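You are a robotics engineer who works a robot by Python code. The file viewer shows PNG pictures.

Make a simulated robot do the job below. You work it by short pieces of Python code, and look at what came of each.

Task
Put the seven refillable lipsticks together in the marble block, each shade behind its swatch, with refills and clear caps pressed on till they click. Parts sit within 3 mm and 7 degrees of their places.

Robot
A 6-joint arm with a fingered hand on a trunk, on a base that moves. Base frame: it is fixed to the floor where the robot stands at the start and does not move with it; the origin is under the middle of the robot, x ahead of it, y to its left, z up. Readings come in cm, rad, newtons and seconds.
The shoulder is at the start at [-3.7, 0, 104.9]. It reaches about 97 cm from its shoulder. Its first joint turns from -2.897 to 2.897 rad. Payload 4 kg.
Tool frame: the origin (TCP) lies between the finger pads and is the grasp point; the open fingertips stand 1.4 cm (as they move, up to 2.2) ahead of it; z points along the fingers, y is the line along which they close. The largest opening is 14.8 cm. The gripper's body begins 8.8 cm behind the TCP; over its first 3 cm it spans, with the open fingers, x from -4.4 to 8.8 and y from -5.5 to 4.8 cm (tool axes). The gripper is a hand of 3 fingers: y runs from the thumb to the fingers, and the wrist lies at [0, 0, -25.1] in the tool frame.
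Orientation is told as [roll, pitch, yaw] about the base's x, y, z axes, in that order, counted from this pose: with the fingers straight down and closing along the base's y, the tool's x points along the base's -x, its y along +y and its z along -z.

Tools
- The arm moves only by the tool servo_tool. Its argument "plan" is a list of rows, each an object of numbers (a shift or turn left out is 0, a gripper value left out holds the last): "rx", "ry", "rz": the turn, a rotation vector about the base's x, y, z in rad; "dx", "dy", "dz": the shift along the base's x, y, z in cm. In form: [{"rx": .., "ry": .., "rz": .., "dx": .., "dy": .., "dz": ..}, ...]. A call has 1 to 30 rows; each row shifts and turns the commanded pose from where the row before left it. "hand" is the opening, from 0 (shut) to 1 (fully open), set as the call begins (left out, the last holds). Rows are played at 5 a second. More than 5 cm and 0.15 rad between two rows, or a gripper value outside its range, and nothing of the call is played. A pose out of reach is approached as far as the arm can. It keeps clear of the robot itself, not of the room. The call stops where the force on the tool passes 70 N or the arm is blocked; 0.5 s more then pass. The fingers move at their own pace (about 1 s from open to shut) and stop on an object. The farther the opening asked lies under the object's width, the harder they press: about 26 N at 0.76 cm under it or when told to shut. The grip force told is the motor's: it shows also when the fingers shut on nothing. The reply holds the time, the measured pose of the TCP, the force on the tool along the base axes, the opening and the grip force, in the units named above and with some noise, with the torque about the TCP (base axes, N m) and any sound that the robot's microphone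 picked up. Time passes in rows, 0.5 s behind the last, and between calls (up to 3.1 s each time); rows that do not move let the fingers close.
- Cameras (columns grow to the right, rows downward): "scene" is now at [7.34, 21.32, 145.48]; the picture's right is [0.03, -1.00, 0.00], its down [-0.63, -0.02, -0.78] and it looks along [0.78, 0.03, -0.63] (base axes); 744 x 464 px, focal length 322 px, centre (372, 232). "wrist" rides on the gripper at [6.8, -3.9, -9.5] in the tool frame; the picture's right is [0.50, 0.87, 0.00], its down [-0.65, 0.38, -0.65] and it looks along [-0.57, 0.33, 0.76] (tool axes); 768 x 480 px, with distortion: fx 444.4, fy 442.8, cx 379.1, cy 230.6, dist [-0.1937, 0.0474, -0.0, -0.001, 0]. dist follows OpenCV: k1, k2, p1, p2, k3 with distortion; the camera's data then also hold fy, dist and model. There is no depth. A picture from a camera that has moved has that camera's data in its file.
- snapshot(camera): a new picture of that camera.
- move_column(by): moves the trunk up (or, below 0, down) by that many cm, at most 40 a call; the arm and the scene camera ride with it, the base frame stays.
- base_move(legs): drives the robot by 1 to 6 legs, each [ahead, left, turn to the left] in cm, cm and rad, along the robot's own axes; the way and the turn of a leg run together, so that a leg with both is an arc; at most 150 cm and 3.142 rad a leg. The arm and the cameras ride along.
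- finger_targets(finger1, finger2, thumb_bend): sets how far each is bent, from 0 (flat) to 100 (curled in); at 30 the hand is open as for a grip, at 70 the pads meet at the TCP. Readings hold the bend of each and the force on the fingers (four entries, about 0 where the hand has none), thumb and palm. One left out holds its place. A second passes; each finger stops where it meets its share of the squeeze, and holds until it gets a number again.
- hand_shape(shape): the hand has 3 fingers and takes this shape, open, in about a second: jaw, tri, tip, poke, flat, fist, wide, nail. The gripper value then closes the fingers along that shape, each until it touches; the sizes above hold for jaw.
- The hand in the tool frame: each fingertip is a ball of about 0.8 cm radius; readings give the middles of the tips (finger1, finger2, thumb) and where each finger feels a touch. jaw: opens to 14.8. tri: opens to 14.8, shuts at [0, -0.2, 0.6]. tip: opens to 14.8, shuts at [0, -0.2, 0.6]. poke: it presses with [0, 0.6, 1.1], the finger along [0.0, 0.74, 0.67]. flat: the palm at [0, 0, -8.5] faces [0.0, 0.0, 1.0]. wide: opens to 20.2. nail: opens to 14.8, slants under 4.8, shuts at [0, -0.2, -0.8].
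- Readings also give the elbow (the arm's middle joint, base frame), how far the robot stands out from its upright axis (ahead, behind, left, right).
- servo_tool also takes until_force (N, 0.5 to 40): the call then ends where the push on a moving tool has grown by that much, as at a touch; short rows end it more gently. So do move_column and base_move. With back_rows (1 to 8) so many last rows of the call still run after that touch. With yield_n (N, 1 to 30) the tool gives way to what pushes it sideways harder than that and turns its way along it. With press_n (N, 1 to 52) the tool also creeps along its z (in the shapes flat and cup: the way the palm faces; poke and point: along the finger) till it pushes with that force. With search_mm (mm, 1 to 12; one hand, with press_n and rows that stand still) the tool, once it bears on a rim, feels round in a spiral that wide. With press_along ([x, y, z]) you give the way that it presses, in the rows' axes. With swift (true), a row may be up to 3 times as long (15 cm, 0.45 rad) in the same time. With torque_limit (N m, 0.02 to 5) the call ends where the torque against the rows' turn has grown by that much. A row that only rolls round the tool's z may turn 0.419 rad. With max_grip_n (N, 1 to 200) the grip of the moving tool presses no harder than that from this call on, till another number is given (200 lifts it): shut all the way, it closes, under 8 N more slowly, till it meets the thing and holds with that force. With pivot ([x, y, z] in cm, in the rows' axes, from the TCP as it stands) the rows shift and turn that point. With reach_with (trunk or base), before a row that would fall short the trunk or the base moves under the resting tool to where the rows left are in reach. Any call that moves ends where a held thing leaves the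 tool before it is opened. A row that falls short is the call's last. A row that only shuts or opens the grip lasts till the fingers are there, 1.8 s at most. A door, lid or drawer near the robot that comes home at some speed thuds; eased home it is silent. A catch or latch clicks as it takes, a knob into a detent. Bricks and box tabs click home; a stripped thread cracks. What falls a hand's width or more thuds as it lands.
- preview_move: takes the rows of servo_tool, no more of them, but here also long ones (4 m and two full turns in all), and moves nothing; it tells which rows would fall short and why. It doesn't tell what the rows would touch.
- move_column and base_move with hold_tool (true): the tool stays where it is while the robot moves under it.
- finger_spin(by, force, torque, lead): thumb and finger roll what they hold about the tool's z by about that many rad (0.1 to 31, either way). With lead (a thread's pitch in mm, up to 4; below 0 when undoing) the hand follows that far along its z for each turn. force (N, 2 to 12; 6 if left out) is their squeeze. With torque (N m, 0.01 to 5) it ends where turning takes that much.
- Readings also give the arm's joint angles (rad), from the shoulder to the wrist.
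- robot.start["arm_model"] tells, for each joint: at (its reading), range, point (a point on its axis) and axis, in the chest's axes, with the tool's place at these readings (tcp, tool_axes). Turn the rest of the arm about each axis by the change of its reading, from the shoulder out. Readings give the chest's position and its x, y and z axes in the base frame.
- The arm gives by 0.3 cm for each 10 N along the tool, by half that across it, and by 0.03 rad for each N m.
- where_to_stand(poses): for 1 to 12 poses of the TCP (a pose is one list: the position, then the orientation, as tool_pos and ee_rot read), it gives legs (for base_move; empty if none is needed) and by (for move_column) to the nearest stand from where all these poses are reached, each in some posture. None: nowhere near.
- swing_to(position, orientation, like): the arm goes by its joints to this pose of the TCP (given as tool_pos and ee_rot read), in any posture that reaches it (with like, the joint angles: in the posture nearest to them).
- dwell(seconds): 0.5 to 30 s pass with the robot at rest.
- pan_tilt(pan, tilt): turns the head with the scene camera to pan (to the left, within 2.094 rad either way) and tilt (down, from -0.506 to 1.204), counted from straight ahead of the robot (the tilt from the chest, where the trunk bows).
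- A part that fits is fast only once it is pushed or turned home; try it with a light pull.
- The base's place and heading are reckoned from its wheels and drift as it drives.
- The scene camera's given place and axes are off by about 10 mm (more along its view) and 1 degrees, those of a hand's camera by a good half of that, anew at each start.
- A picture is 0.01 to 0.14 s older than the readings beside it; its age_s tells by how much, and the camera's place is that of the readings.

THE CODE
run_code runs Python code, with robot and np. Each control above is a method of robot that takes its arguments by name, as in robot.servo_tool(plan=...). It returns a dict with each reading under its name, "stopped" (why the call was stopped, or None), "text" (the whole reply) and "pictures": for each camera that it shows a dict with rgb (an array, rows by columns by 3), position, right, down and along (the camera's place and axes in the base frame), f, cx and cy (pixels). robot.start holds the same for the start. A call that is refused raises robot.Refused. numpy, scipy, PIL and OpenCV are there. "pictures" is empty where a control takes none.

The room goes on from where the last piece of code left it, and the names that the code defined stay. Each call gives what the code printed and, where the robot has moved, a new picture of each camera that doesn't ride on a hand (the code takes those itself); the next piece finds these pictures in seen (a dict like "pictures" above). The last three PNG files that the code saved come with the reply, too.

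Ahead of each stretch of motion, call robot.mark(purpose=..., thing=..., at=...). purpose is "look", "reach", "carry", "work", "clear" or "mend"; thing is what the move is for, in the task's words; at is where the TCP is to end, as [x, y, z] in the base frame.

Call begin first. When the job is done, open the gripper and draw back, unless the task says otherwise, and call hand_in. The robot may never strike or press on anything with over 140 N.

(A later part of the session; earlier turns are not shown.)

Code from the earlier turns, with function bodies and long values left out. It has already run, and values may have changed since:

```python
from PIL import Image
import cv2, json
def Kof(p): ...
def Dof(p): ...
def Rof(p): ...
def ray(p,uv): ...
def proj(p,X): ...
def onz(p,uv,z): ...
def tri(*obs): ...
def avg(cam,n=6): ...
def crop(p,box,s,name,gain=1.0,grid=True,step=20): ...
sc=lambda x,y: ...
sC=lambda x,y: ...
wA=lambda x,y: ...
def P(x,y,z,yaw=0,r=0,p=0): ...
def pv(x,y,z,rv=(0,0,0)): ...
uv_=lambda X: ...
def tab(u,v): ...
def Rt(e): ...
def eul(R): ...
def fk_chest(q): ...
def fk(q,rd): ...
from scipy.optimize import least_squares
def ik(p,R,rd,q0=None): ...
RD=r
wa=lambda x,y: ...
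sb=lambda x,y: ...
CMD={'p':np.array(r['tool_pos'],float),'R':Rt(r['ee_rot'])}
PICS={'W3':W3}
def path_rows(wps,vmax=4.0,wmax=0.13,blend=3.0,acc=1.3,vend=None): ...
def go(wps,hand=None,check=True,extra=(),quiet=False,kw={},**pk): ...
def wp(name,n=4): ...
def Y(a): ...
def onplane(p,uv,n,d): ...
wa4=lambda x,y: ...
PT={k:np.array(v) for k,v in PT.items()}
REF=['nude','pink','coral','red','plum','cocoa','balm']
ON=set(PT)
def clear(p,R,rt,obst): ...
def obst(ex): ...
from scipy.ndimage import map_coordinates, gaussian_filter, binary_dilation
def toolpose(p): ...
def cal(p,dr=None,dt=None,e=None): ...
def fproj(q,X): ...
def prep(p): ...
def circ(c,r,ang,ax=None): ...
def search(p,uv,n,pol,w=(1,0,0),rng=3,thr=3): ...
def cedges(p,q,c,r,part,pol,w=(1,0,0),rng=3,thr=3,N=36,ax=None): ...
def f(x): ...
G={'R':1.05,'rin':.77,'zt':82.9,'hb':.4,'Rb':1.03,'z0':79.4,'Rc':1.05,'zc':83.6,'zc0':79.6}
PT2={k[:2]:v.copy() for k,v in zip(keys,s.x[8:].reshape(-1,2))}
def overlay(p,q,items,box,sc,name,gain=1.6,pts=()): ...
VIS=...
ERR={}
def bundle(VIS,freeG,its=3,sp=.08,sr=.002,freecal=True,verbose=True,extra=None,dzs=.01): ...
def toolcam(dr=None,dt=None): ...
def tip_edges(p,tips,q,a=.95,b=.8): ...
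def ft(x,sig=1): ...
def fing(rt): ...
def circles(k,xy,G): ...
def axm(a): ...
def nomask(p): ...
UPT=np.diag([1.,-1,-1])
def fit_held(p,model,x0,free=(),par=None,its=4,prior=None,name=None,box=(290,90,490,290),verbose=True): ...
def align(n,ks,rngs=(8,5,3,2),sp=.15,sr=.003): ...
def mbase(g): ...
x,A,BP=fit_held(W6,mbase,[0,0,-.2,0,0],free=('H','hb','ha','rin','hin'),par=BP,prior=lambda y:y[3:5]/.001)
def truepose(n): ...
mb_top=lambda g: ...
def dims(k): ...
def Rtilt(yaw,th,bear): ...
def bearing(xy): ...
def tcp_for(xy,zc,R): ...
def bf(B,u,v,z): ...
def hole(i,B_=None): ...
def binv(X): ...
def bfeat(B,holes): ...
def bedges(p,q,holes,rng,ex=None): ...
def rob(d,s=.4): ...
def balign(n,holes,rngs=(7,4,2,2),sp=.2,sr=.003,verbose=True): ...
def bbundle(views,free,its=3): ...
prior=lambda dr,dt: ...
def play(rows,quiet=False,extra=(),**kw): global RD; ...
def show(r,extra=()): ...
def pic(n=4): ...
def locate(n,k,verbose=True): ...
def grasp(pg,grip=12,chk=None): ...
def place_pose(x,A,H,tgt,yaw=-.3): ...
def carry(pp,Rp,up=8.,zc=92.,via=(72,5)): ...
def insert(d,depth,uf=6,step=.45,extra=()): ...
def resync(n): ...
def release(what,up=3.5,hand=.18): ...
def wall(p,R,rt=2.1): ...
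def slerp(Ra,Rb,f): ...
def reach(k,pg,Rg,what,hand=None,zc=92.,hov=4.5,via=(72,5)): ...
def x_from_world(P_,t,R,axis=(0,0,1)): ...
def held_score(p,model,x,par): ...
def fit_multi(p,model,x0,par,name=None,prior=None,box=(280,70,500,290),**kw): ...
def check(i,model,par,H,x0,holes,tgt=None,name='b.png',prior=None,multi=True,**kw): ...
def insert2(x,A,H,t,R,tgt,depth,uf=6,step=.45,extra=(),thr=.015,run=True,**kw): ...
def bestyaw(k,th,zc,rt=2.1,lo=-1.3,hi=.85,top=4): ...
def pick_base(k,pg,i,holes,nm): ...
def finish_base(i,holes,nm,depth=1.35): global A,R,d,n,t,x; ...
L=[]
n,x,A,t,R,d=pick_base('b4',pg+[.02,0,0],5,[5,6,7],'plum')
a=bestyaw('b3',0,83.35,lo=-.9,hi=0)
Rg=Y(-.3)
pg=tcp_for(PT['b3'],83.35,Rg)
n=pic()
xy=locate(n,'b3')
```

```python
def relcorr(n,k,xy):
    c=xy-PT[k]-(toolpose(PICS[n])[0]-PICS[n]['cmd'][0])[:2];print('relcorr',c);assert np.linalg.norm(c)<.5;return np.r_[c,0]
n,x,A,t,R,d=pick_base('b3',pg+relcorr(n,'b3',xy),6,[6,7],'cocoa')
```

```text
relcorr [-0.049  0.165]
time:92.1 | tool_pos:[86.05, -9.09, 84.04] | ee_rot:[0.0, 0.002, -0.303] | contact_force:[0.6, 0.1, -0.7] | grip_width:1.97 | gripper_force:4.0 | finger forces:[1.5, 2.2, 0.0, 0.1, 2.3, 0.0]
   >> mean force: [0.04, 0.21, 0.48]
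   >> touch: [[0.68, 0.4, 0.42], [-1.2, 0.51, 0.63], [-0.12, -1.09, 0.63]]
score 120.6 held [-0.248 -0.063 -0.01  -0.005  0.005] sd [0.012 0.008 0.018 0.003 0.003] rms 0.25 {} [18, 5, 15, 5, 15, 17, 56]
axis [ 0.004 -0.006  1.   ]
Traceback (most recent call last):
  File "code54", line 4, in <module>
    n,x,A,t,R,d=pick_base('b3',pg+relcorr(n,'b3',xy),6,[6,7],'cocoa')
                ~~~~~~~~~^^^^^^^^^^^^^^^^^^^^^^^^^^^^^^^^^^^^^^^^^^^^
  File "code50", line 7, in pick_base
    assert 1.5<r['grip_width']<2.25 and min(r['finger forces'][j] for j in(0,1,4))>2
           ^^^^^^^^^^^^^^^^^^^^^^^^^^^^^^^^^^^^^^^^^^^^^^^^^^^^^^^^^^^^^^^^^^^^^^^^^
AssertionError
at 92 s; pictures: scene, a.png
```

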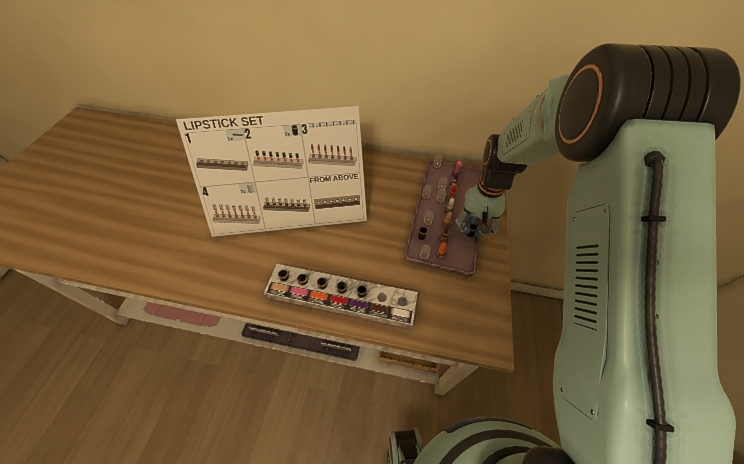

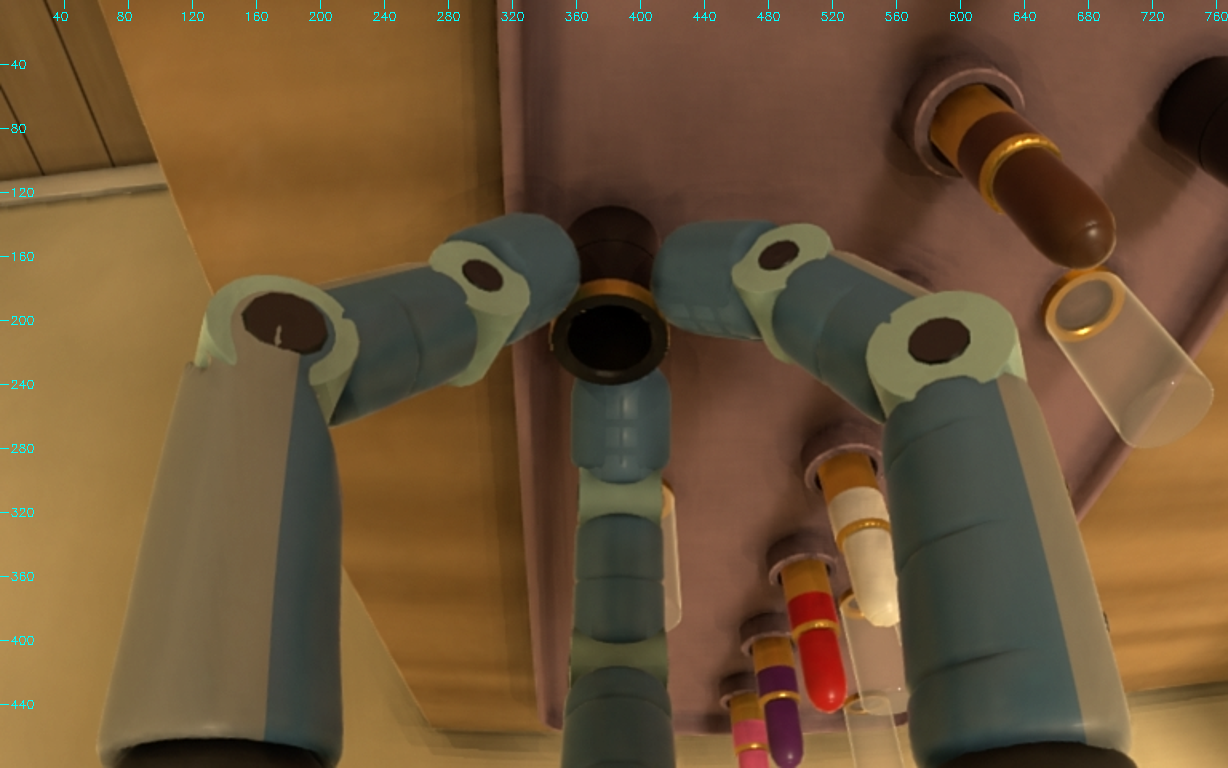

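```python
x=np.array([-.2,-.05,-.01,0,0]);A=axm(x[3:])@UPT
pp,Rp=place_pose(x,A,BP['H'],hole(6)+[0,0,1.3])
robot.mark(purpose='carry',thing='lipstick base to the cocoa hole',at=list(map(float,pp-[0,0,2.6])))
r=carry(pp,Rp);ON.discard('b3')
n,x,A,t,R,d=check(6,mbase,BP,BP['H'],x,[6,7])
```

```text
time:95.4 | tool_pos:[57.84, 3.94, 87.45] | ee_rot:[-0.002, 0.002, -0.303] | contact_force:[0.0, 0.5, 0.7] | grip_width:1.75 | gripper_force:5.9 | joint angles:[-0.433, 0.524, 0.0, 2.18, -0.12, 0.353, -0.223]
   >> touch: [[0.67, 0.51, 0.52], [-1.13, 0.63, 0.6], [-0.13, -1.1, 0.58]]
align W43 [-0.0497, -0.116, -0.0265, -0.0005, -0.0007, 0.0007] n 141 rms 0.25 sd [0.012 0.009 0.01 ]
score 91.6 held [-0.237  0.002  0.001 -0.029  0.012] sd [0.013 0.009 0.02  0.004 0.003] rms 0.36 {} [17, 5, 14, 5, 11, 17, 39]
true-cmd [ 0.016 -0.     0.053] foot [58.066  4.058 84.087] target-foot [-0.051 -0.134 -1.343] axis [ 0.005 -0.029  1.   ] lowest tip over foot 1.97
at 95 s; pictures: scene, b.png
```

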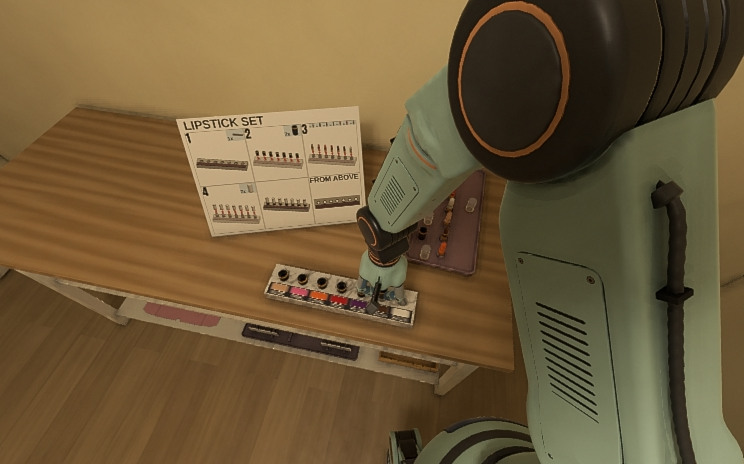

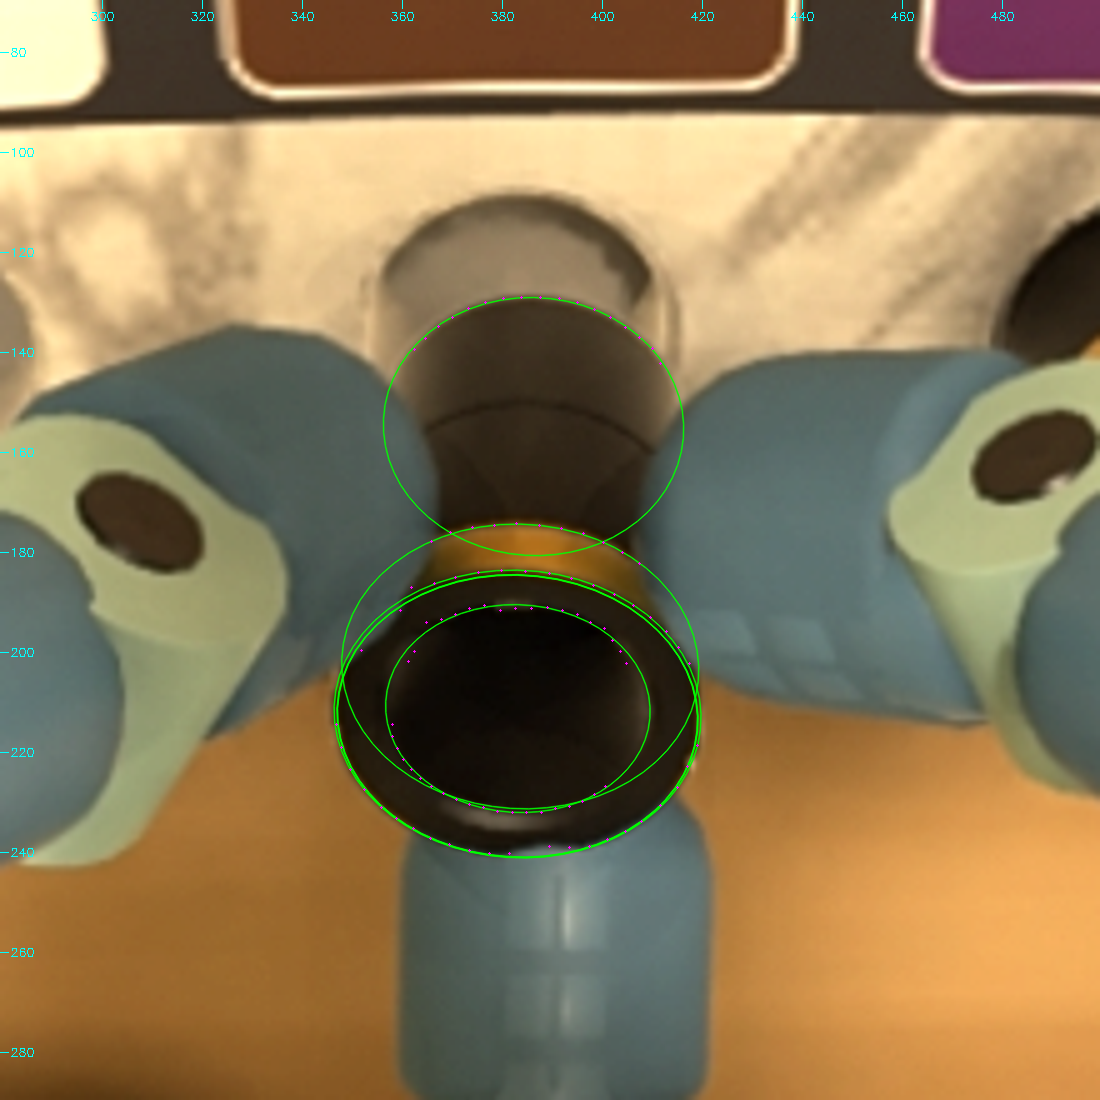

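```python
finish_base(6,[7],'cocoa',1.4)
a=bestyaw('b1',0,83.35,lo=-1.0,hi=.2)
Rg=Y(a);pg=tcp_for(PT['b1'],83.35,Rg)
r=reach('b1',pg,Rg,'last lipstick base')
n=pic();xy=locate(n,'b1');relcorr(n,'b1',xy)
overlay(PICS[n],cal(PICS[n]),[(c[1],c[2]) for k,v in(('b1',xy),) for c in circles(k,v,G)]+[(np.r_[PT[k],85.58],.6) for k in ('nude','cocoa','coral')],np.array((0,0,768,480)),1.8,'a.png')
```

```text
corr [-0.067 -0.038 -1.345] [-0.029 -0.005  0.   ]
time:97.0 | tool_pos:[57.76, 3.9, 84.64] | ee_rot:[-0.026, -0.011, -0.3] | contact_force:[0.5, -0.2, 0.1] | grip_width:1.74 | gripper_force:5.7
   >> touch: [[0.76, 0.51, 0.54], [-1.14, 0.63, 0.64], [-0.09, -0.99, 0.62]]
align W44 [-0.0393, -0.1048, 0.0354, 0.0008, -0.0002, -0.0008] n 103 rms 0.29 sd [0.006 0.005 0.01 ]
depth 1.476968889302725
time:98.8 | tool_pos:[57.71, 3.76, 88.25] | ee_rot:[-0.026, -0.012, -0.3] | contact_force:[-0.8, 0.3, -0.1] | grip_width:2.59 | gripper_force:0.1
b1 [(-0.025, 0.5, 'c2'), (0.0, 0.5, 'cocoa'), (-0.875, 0.43, 'c2'), (-0.05, 0.42, 'c2')]
time:101.0 | tool_pos:[79.19, 2.17, 88.47] | ee_rot:[0.002, -0.001, -0.025] | contact_force:[-0.2, 0.7, -1.3] | grip_width:2.59 | gripper_force:0.1 | joint angles:[-0.089, 0.717, 0.0, 1.653, -0.01, 0.672, -0.948]
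locate b1 [79.248  2.195] was [79.317  2.28 ] rms 0.3 72 cam-cmd [ 0.019 -0.019 -0.056]
relcorr [-0.088 -0.066]
at 101 s; pictures: scene, b.png, a.png
```

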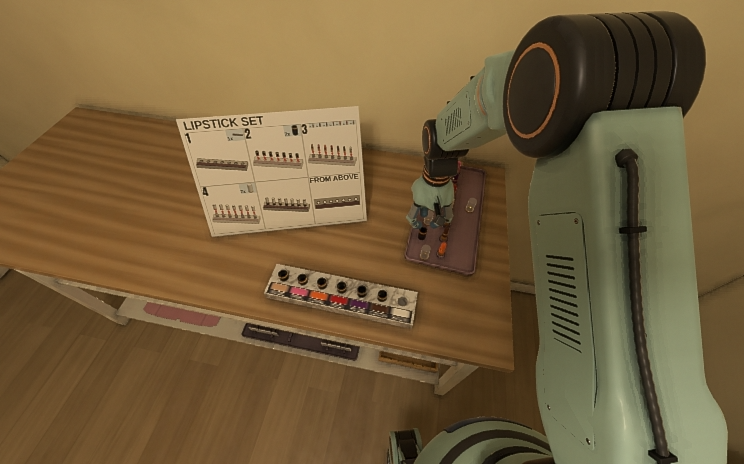

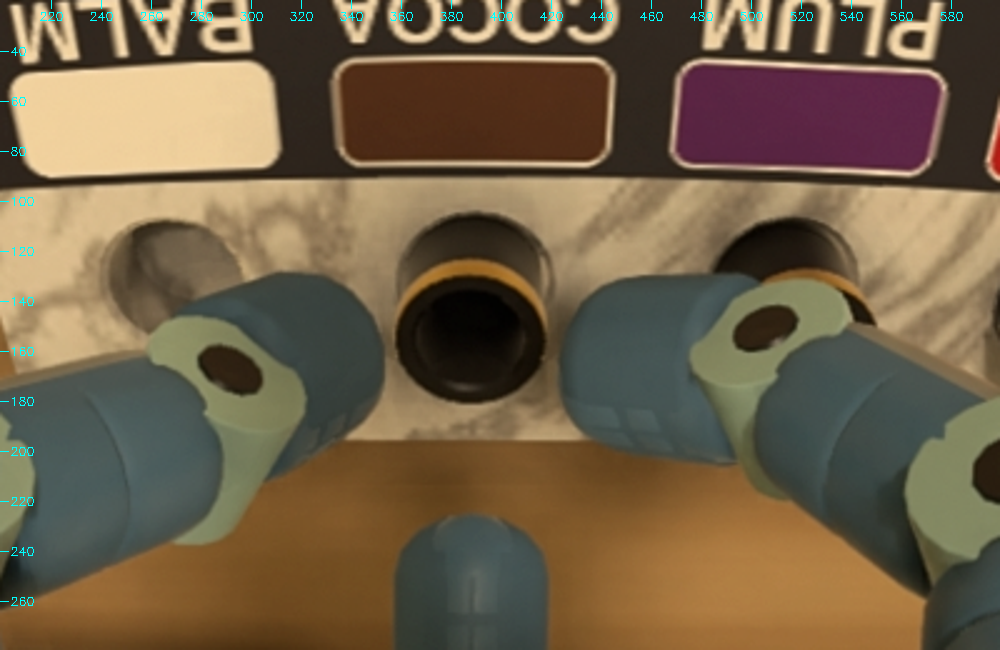

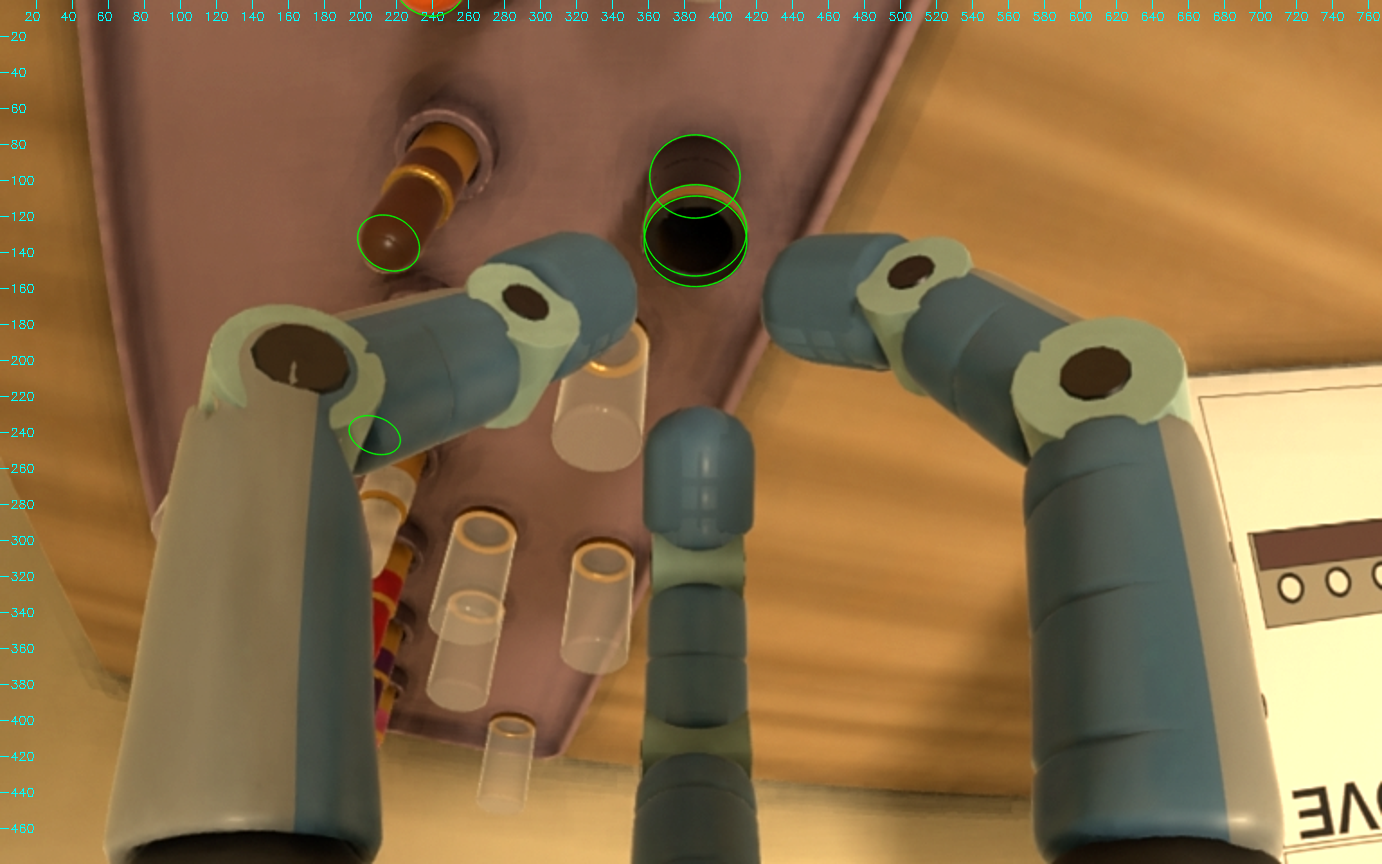

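```python
def pick_base(k,pg,i,holes,nm):
    r=grasp(pg,grip=8);n=pic()
    x0=x_from_world(np.r_[PT[k],G['zt']],CMD['p'],CMD['R']);x0[3:]*=.75
    x,A,par=fit_multi(PICS[n],mbase,x0,BP);print('axis',CMD['R']@A[:,2])
    crop(PICS[n],(0,0,768,480),1.6,'a.png',1.5,step=40)
    assert 1.5<r['grip_width']<2.25 and min(r['finger forces'][j] for j in(0,1,4))>.8
    pp,Rp=place_pose(x,A,BP['H'],hole(i)+[0,0,1.3])
    print('q',ik(pp,Rp,RD,[-.6,.7,0,1.9,-.1,.5,0])[0])
    robot.mark(purpose='carry',thing=f'lipstick base to the {nm} hole',at=list(map(float,pp-[0,0,2.6])))
    r=carry(pp,Rp);ON.discard(k)
    return check(i,mbase,BP,BP['H'],x,holes)
n,x,A,t,R,d=pick_base('b1',pg+[-.04,-.03,0],7,[7],'balm')
```

```text
time:103.3 | tool_pos:[79.22, 2.35, 83.87] | ee_rot:[0.004, -0.002, -0.027] | contact_force:[0.1, 0.7, 0.5] | grip_width:1.94 | gripper_force:4.9 | finger forces:[3.3, 4.6, 0.0, 0.1, 4.3, 0.0]
   >> mean force: [-0.17, 0.12, 0.32]
   >> touch: [[0.82, 0.54, 0.4], [-0.96, 0.56, 0.51], [-0.07, -1.05, 0.61]]
score 112.2 held [-0.11   0.064 -0.049 -0.011  0.011] sd [0.012 0.008 0.019 0.003 0.003] rms 0.31 {} [19, 5, 15, 5, 11, 17, 56]
axis [ 0.01  -0.011  1.   ]
q [-0.338  0.49   0.     2.273 -0.162  0.296 -0.278]
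time:105.8 | tool_pos:[58.96, -0.78, 87.42] | ee_rot:[-0.015, -0.01, -0.299] | contact_force:[-0.1, -0.9, -0.4] | grip_width:1.67 | gripper_force:5.4 | joint angles:[-0.34, 0.489, 0.0, 2.272, -0.162, 0.302, -0.278]
   >> touch: [[0.87, 0.58, 0.61], [-1.02, 0.73, 0.56], [-0.11, -1.04, 0.58]]
align W48 [-0.1074, -0.0208, -0.0026, -0.0005, -0.0002, -0.0007] n 91 rms 0.29 sd [0.015 0.01  0.023]
score 94.8 held [-0.119  0.151  0.048 -0.004  0.01 ] sd [0.013 0.009 0.02  0.004 0.003] rms 0.35 {} [19, 5, 15, 5, 11, 17, 40]
true-cmd [-0.045 -0.062 -0.021] foot [59.18  -0.775 83.925] target-foot [ 0.021  0.021 -1.181] axis [0.003 0.011 1.   ] lowest tip over foot 1.99
at 106 s; pictures: scene, a.png, b.png
```

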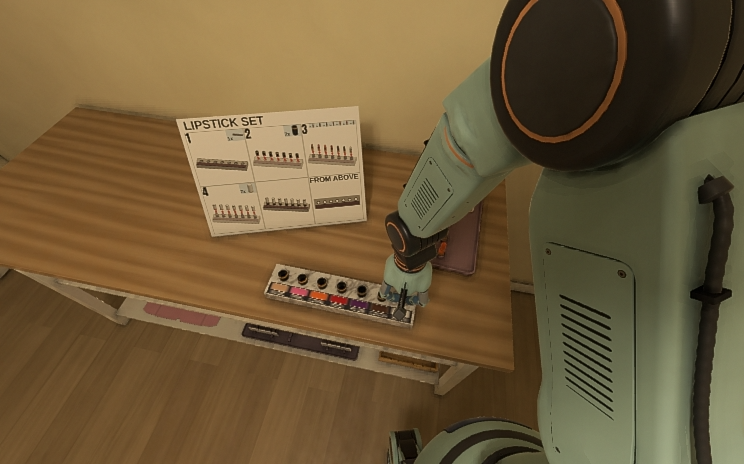

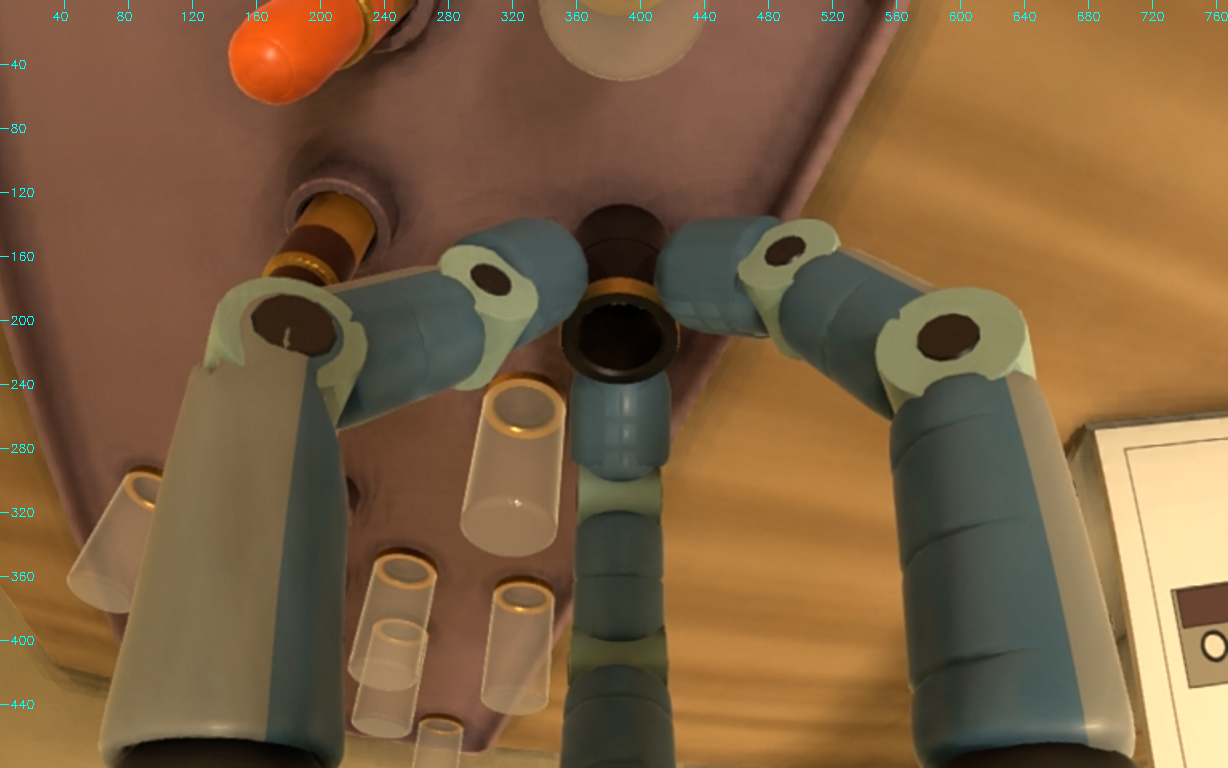

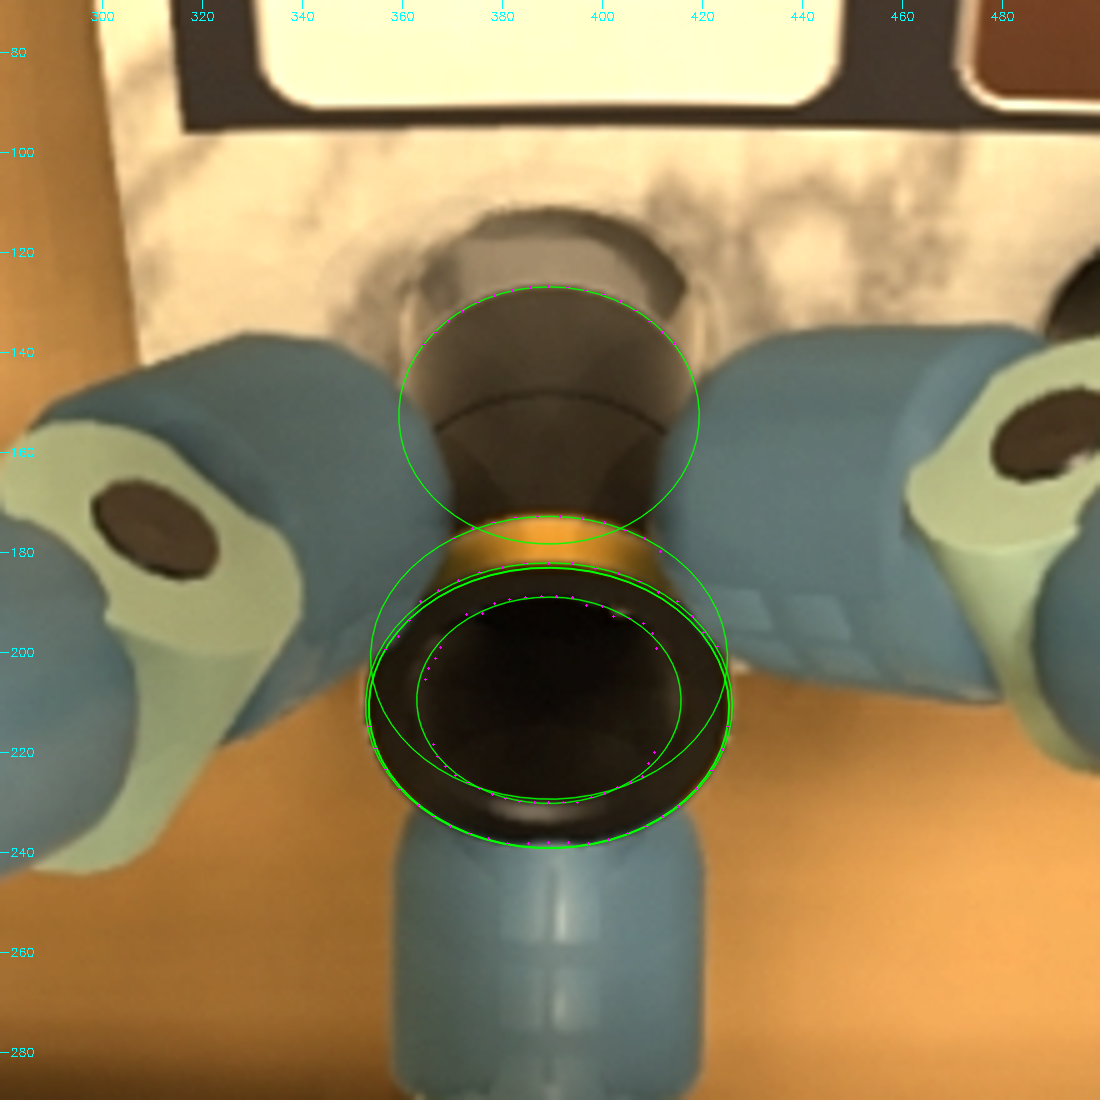

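```python
finish_base(7,[],'balm',1.4)
print([(k,v['cmd'][0].round(1).tolist()) for k,v in PICS.items() if 'cmd' in v and v['cmd'][0][0]>70])
def ruler(n,k,box,sc,zs,rr=.72):
    q=cal(PICS[n],e=ERR.get(n));a=crop(PICS[n],np.array(box),sc,None,1.5);T=lambda uv:((np.array(uv)+.5-box[:2])*sc-.5)
    v=q['position'][:2]-PT[k];a0=np.arctan2(v[1],v[0])
    for z in zs:
        uv=T(fproj(q,circ(np.r_[PT[k],z],rr,a0+np.linspace(-1.5,1.5,20))));cv2.polylines(a,[np.round(uv*8).astype(np.int32)],False,(0,255,0),1,cv2.LINE_AA,3)
        cv2.putText(a,f'{z:.1f}',tuple(uv[-1].astype(int)),0,.5,(0,255,255),1)
    return a
align('W31',['b7','c6','c7']);align('W41',['b3','c2']);align('W42',['b3','c2'])
Image.fromarray(ruler('W31','pink',(180,30,330,170),7,np.arange(81,86.1,.5))).save('a.png')
Image.fromarray(ruler('W42','cocoa',(550,20,720,180),6,np.arange(81,86.1,.5))).save('c.png')
```

```text
corr [ 0.021  0.021 -1.181] [0. 0. 0.]
time:107.4 | tool_pos:[59.1, -0.77, 84.88] | ee_rot:[-0.015, -0.01, -0.299] | contact_force:[-1.1, -0.3, -0.3] | grip_width:1.67 | gripper_force:5.6
   >> touch: [[0.76, 0.65, 0.6], [-1.0, 0.76, 0.57], [-0.11, -1.06, 0.58]]
align W49 [-0.0801, -0.0968, 0.109, -0.0017, -0.0002, 0.0003] n 72 rms 0.29 sd [0.01  0.007 0.02 ]
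depth 1.336603512954511
time:109.4 | tool_pos:[58.9, -0.9, 88.23] | ee_rot:[-0.015, -0.01, -0.299] | contact_force:[-0.5, -0.8, 0.0] | grip_width:2.36 | gripper_force:0.0
[('W4', [79.7, -11.0, 104.0]), ('W5', [79.8, -6.9, 91.0]), ('W6', [80.6, -6.8, 83.4]), ('W7', [80.6, -6.8, 83.4]), ('W21', [101.7, -5.4, 88.4]), ('W22', [101.7, -5.4, 83.9]), ('W26', [107.7, -2.4, 88.3]), ('W27', [107.6, -2.4, 83.8]), ('W31', [101.9, 5.3, 88.4]), ('W32', [101.9, 5.3, 83.9]), ('W36', [88.9, 1.9, 88.5]), ('W37', [88.9, 1.9, 84.0]), ('W41', [86.1, -9.2, 88.4]), ('W42', [86.1, -9.1, 83.9]), ('W46', [79.3, 2.3, 88.4]), ('W47', [79.3, 2.3, 83.9])]
at 109 s; pictures: scene, b.png, a.png, c.png
```

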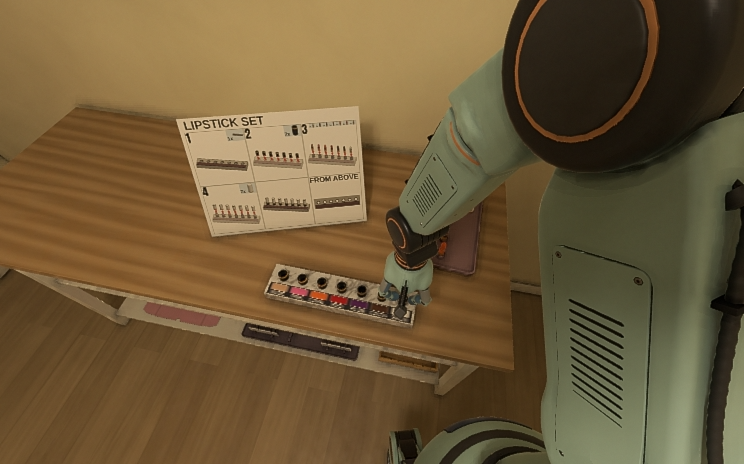

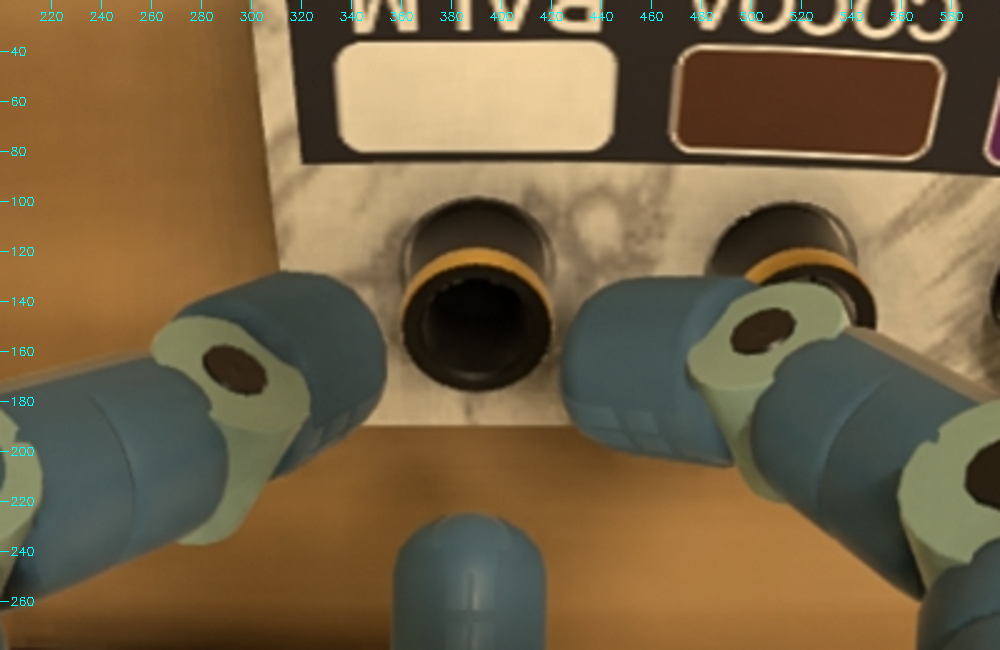

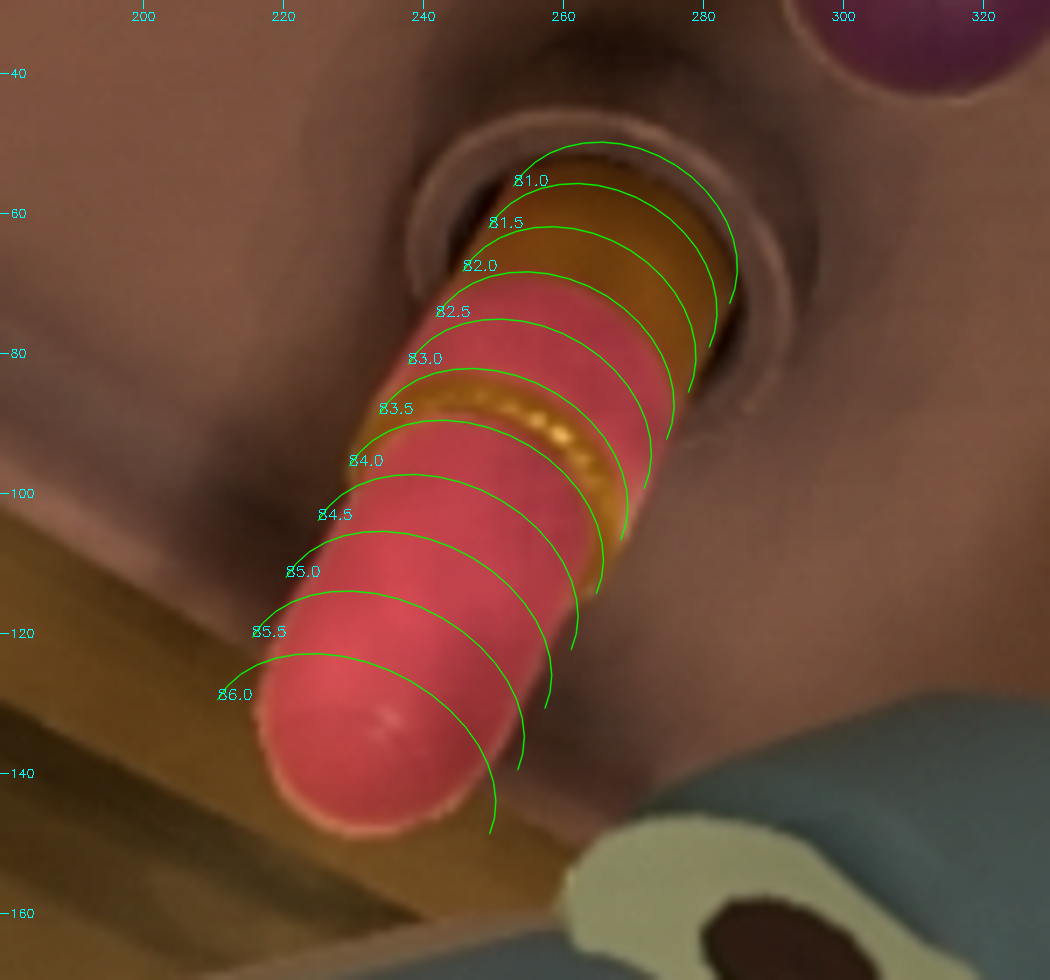

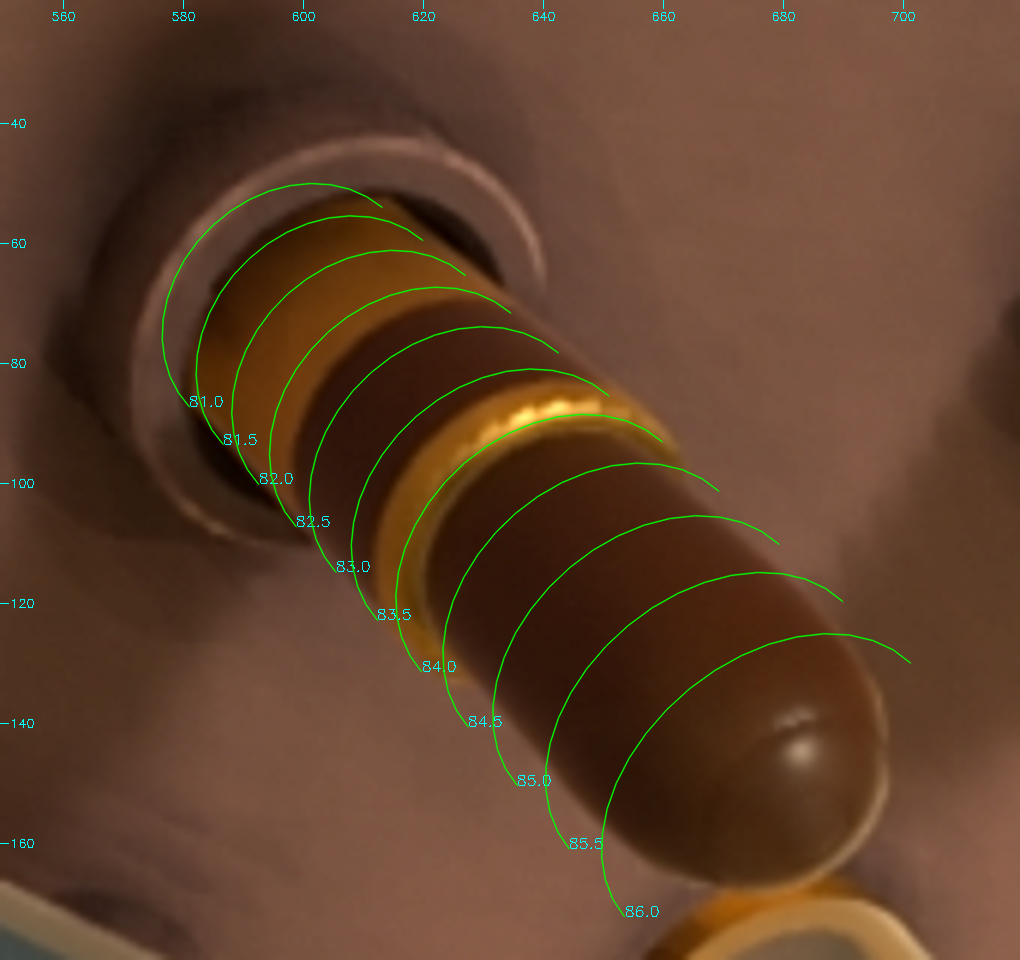

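```python
RP={'R':.73,'h1':1.8,'h2':2.8,'Rr':.75,'rb':.62,'hs':4.5,'H':5.5,'ex':2.,'h3':3.1}
def sil(r,h,nr,nh,D,Hc):
    c=(r-nh*(Hc-h)/nr)/D;return np.arccos(np.clip(c,-1,1)),np.abs(c)<.995
def sor(prof,rings,cam):
    """points and normal/tangent helpers in the part frame; cam = camera in part frame"""
    D=np.hypot(cam[0],cam[1]);a0=np.arctan2(cam[1],cam[0]);X=[];Nn=[];kind=[];ok=[]
    r,h,nr,nh=prof;ph,v=sil(r,h,nr,nh,D,cam[2])
    for sg in(-1,1):
        a=a0+sg*ph;X.append(np.c_[r*np.cos(a),r*np.sin(a),h]);Nn.append(np.c_[nr*np.cos(a),nr*np.sin(a),nh]);kind+=[0]*len(r);ok.append(v)
    for hh,rr,a1,a2,N in rings:
        a=a0+np.linspace(a1,a2,N);X.append(np.c_[rr*np.cos(a),rr*np.sin(a),hh+0*a]);Nn.append(np.c_[-np.sin(a),np.cos(a),0*a]);kind+=[1]*N;ok.append(np.ones(N,bool))
    return np.vstack(X),np.vstack(Nn),np.array(kind),np.concatenate(ok)
def mref(g,cam,held=False,foot=True):
    hc=np.linspace(.15,1.5,6) if held else np.linspace(1.2,2.7,6);hb=np.linspace(g['h3']+.45,g['hs'],7)
    if held and not foot: hc=hc[:0]
    t=np.linspace(.1,1.3,22);e=g['H']-g['hs'];p=2/g['ex']
    r=g['rb']*np.cos(t)**p;h=g['hs']+e*np.sin(t)**p;dr=g['rb']*p*np.cos(t)**(p-1)*np.sin(t);dh=e*p*np.sin(t)**(p-1)*np.cos(t);L=np.hypot(dr,dh)
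    prof=(np.r_[g['R']+0*hc,g['rb']+0*hb,r],np.r_[hc,hb,h],np.r_[1+0*hc,1+0*hb,dh/L],np.r_[0*hc,0*hb,dr/L])
    w=.6 if held else 1.1
    rings=[(g['h1'],g['R'],-w,w,11),(g['h2'],g['Rr'],-w*.8,w*.8,9),(g['h3'],g['rb'],-w*1.3,w*1.3,11)]
    if held and foot: rings.append((0,g['R'],-1.1,1.1,17))
    return sor(prof,rings,cam)
def csearch(p,uv,n,rng,thr=4,mask=True):
    prep(p);ts=np.arange(-rng-1,rng+1.01,.25);pts=uv[:,None]+ts[None,:,None]*n[:,None]
    I=np.stack([map_coordinates(p['f32'][...,c],[pts[...,1],pts[...,0]],order=1,mode='nearest') for c in range(3)],-1)
    g=np.linalg.norm(I[:,8:]-I[:,:-8],axis=-1)/2;tt=ts[4:-4];g=gaussian_filter(g,(0,1))
    j=(g*np.exp(-(tt/(2.*rng))**2)).argmax(1);i=np.arange(len(j))
    for _ in range(4): j=np.clip(j,1,len(tt)-2);j=j+(g[i,j+1]>g[i,j])-(g[i,j-1]>g[i,j])*1
    ok=(j>0)&(j<len(tt)-1);j=np.clip(j,1,len(tt)-2);ok&=g[i,j]>thr
    den=g[i,j-1]-2*g[i,j]+g[i,j+1];off=tt[j]+np.clip(.125*(g[i,j-1]-g[i,j+1])/np.where(den<0,den,-1e9),-.25,.25)
    e=uv+off[:,None]*n;ui=np.round(np.nan_to_num(e)).astype(int);ins=(ui[:,0]>3)&(ui[:,0]<764)&(ui[:,1]>3)&(ui[:,1]<476);ok&=ins
    if mask: ok[ins]&=~p['fm'][ui[ins,1],ui[ins,0]]
    return e,ok
def mpts(model,g,q,o,A,**kw):
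    X,Nn,kind,ok=model(g,A.T@(q['position']-o),**kw);return o+X@A.T,Nn@A.T,kind,ok
def medges(p,q,model,g,o,A,rng,mask=True,thr=4,**kw):
    X,Nn,kind,v=mpts(model,g,q,o,A,**kw);uv=fproj(q,X);d=fproj(q,X+.01*Nn)-uv;n=np.where(kind[:,None]==1,np.c_[d[:,1],-d[:,0]],d);n/=np.linalg.norm(n,axis=1)[:,None]
    e,ok=csearch(p,uv,n,rng,thr,mask);ok&=v;return np.where(ok)[0],e[ok],n[ok],uv[v]
RV={'W5':['coral'],'W6':['coral','cocoa'],'W21':['red','balm','pink'],'W26':['plum'],'W31':['pink'],'W32':['plum'],'W36':['nude','plum','pink'],'W37':['cocoa','balm','plum','pink'],'W41':['cocoa','red','plum','pink'],'W42':['cocoa','balm','red','plum'],'W46':['cocoa'],'W4':['coral','cocoa','nude','balm'],'W3':['coral','cocoa','nude','balm','red','plum','pink']}
OV={'W5':['b1','b2','b3','c2','c3'],'W6':['b2','b3'],'W21':['b5','b6','b7','c7','c4'],'W26':['b6','c6','c7'],'W31':['b7','c6','c7'],'W32':['c6','c5'],'W36':['b4','c2','c3','c6'],'W37':['c2','c4','c3','b3'],'W41':['b3','b1','c2','c6','c7'],'W42':['c2'],'W46':['b1','c2','c5','c6','c7'],'W4':VIS['W4'],'W3':VIS['W3']}
for n_,v in OV.items(): align(n_,v)
I3=np.eye(3);TL={k:np.zeros(2) for k in REF}
def rbundle(free,its,rngs):
    names=list(RV);ko=sorted({k for v in OV.values() for k in v})
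    for rg in rngs:
        ER=[];EO=[]
        for n in names:
            q=cal(PICS[n],e=ERR[n])
            for k in RV[n]: ER.append((n,k,*medges(PICS[n],q,mref,RP,np.r_[PT2[k],G['z0']],I3,rg)))
            for k in OV[n]:
                for j,(nm,c,rr,part,pol,w) in enumerate(circles(k,PT2[k],G)):
                    a,e,nn=cedges(PICS[n],q,c,rr,part,pol,w,rng=2)
                    if len(a)>3:EO.append((n,k,j,a,e,nn))
        ks=REF+ko;fg=['zt','z0','zc','zc0','Rc']
        def un(x):
            g=dict(RP);g.update(zip(free,x));o=len(free);gg=dict(G);gg.update(zip(fg,x[o:]));o+=len(fg);pt={k:x[o+2*i:o+2*i+2] for i,k in enumerate(ks)};o+=2*len(ks)
            return g,gg,pt,{n:x[o+6*i:o+6*i+6] for i,n in enumerate(names)}
        def f(x):
            g,gg,pt,er=un(x);qs={n:cal(PICS[n],e=er[n]) for n in names};res=[]
            for n,k,i,e,nn,_ in ER: res.append(rob(((fproj(qs[n],mpts(mref,g,qs[n],np.r_[pt[k],gg['z0']],I3)[0][i])-e)*nn).sum(1))/1.2)
            for n,k,j,a,e,nn in EO:
                c=circles(k,pt[k],gg)[j];res.append(rob(((fproj(qs[n],circ(c[1],c[2],a))-e)*nn).sum(1)))
            for n in names:res.append(er[n]/np.r_[[.08]*3,[.0015]*3])
            return np.concatenate(res)
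        s=least_squares(f,np.r_[[RP[k] for k in free],[G[k] for k in fg],np.concatenate([PT2[k] for k in ks]),np.concatenate([ERR[n] for n in names])],x_scale='jac',max_nfev=its)
        g,gg,pt,er=un(s.x);RP.update({k:float(v) for k,v in g.items()});G.update(gg);PT2.update(pt);ERR.update(er)
        print('rms',np.sqrt(np.mean(s.fun**2)),{k:round(v,3) for k,v in RP.items()},{k:round(float(G[k]),3) for k in fg})
    return ER
import time;t_=time.time()
ER=rbundle(['R','h1','h2','rb','hs','H','h3'],4,(4,2.5));print(time.time()-t_)
print({k:PT2[k] for k in REF})
def showm(p,edges,uv,box,sc):
    a=crop(p,np.array(box),sc,None,1.5);T=lambda uv:((np.array(uv)+.5-box[:2])*sc-.5)
    for u in T(uv):cv2.circle(a,tuple(np.round(u).astype(int)),2,(0,255,0),-1)
    for u in T(edges):cv2.circle(a,tuple(np.round(u).astype(int)),1,(255,0,255),-1)
    return a
for (n_,k,box,nm) in [('W31','pink',(180,30,330,170),'a.png'),('W6','coral',(400,0,560,140),'b.png'),('W42','cocoa',(550,20,720,180),'c.png')]:
    q=cal(PICS[n_],e=ERR[n_]);i,e,nn,uv=medges(PICS[n_],q,mref,RP,np.r_[PT2[k],G['z0']],I3,2);Image.fromarray(showm(PICS[n_],e,uv,box,6)).save(nm)
```

```text
rms 0.4246527064872268 {'R': 0.739, 'h1': 1.854, 'h2': 2.865, 'Rr': 0.75, 'rb': 0.612, 'hs': 4.49, 'H': 5.434, 'ex': 2.0, 'h3': 3.033} {'zt': 84.073, 'z0': 80.809, 'zc': 84.784, 'zc0': 80.933, 'Rc': 1.075}
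rms 0.3793849290296632 {'R': 0.741, 'h1': 1.854, 'h2': 2.862, 'Rr': 0.75, 'rb': 0.608, 'hs': 4.504, 'H': 5.427, 'ex': 2.0, 'h3': 3.033} {'zt': 84.075, 'z0': 80.81, 'zc': 84.782, 'zc0': 80.932, 'Rc': 1.075}
126.54466390609741
{'nude': array([86.212, -2.296]), 'pink': array([105.877,   1.405]), 'coral': array([76.374, -4.131]), 'red': array([96.015, -0.455]), 'plum': array([100.949,   0.467]), 'cocoa': array([81.284, -3.215]), 'balm': array([91.12 , -1.385])}
at 109 s; pictures: a.png, b.png, c.png
```

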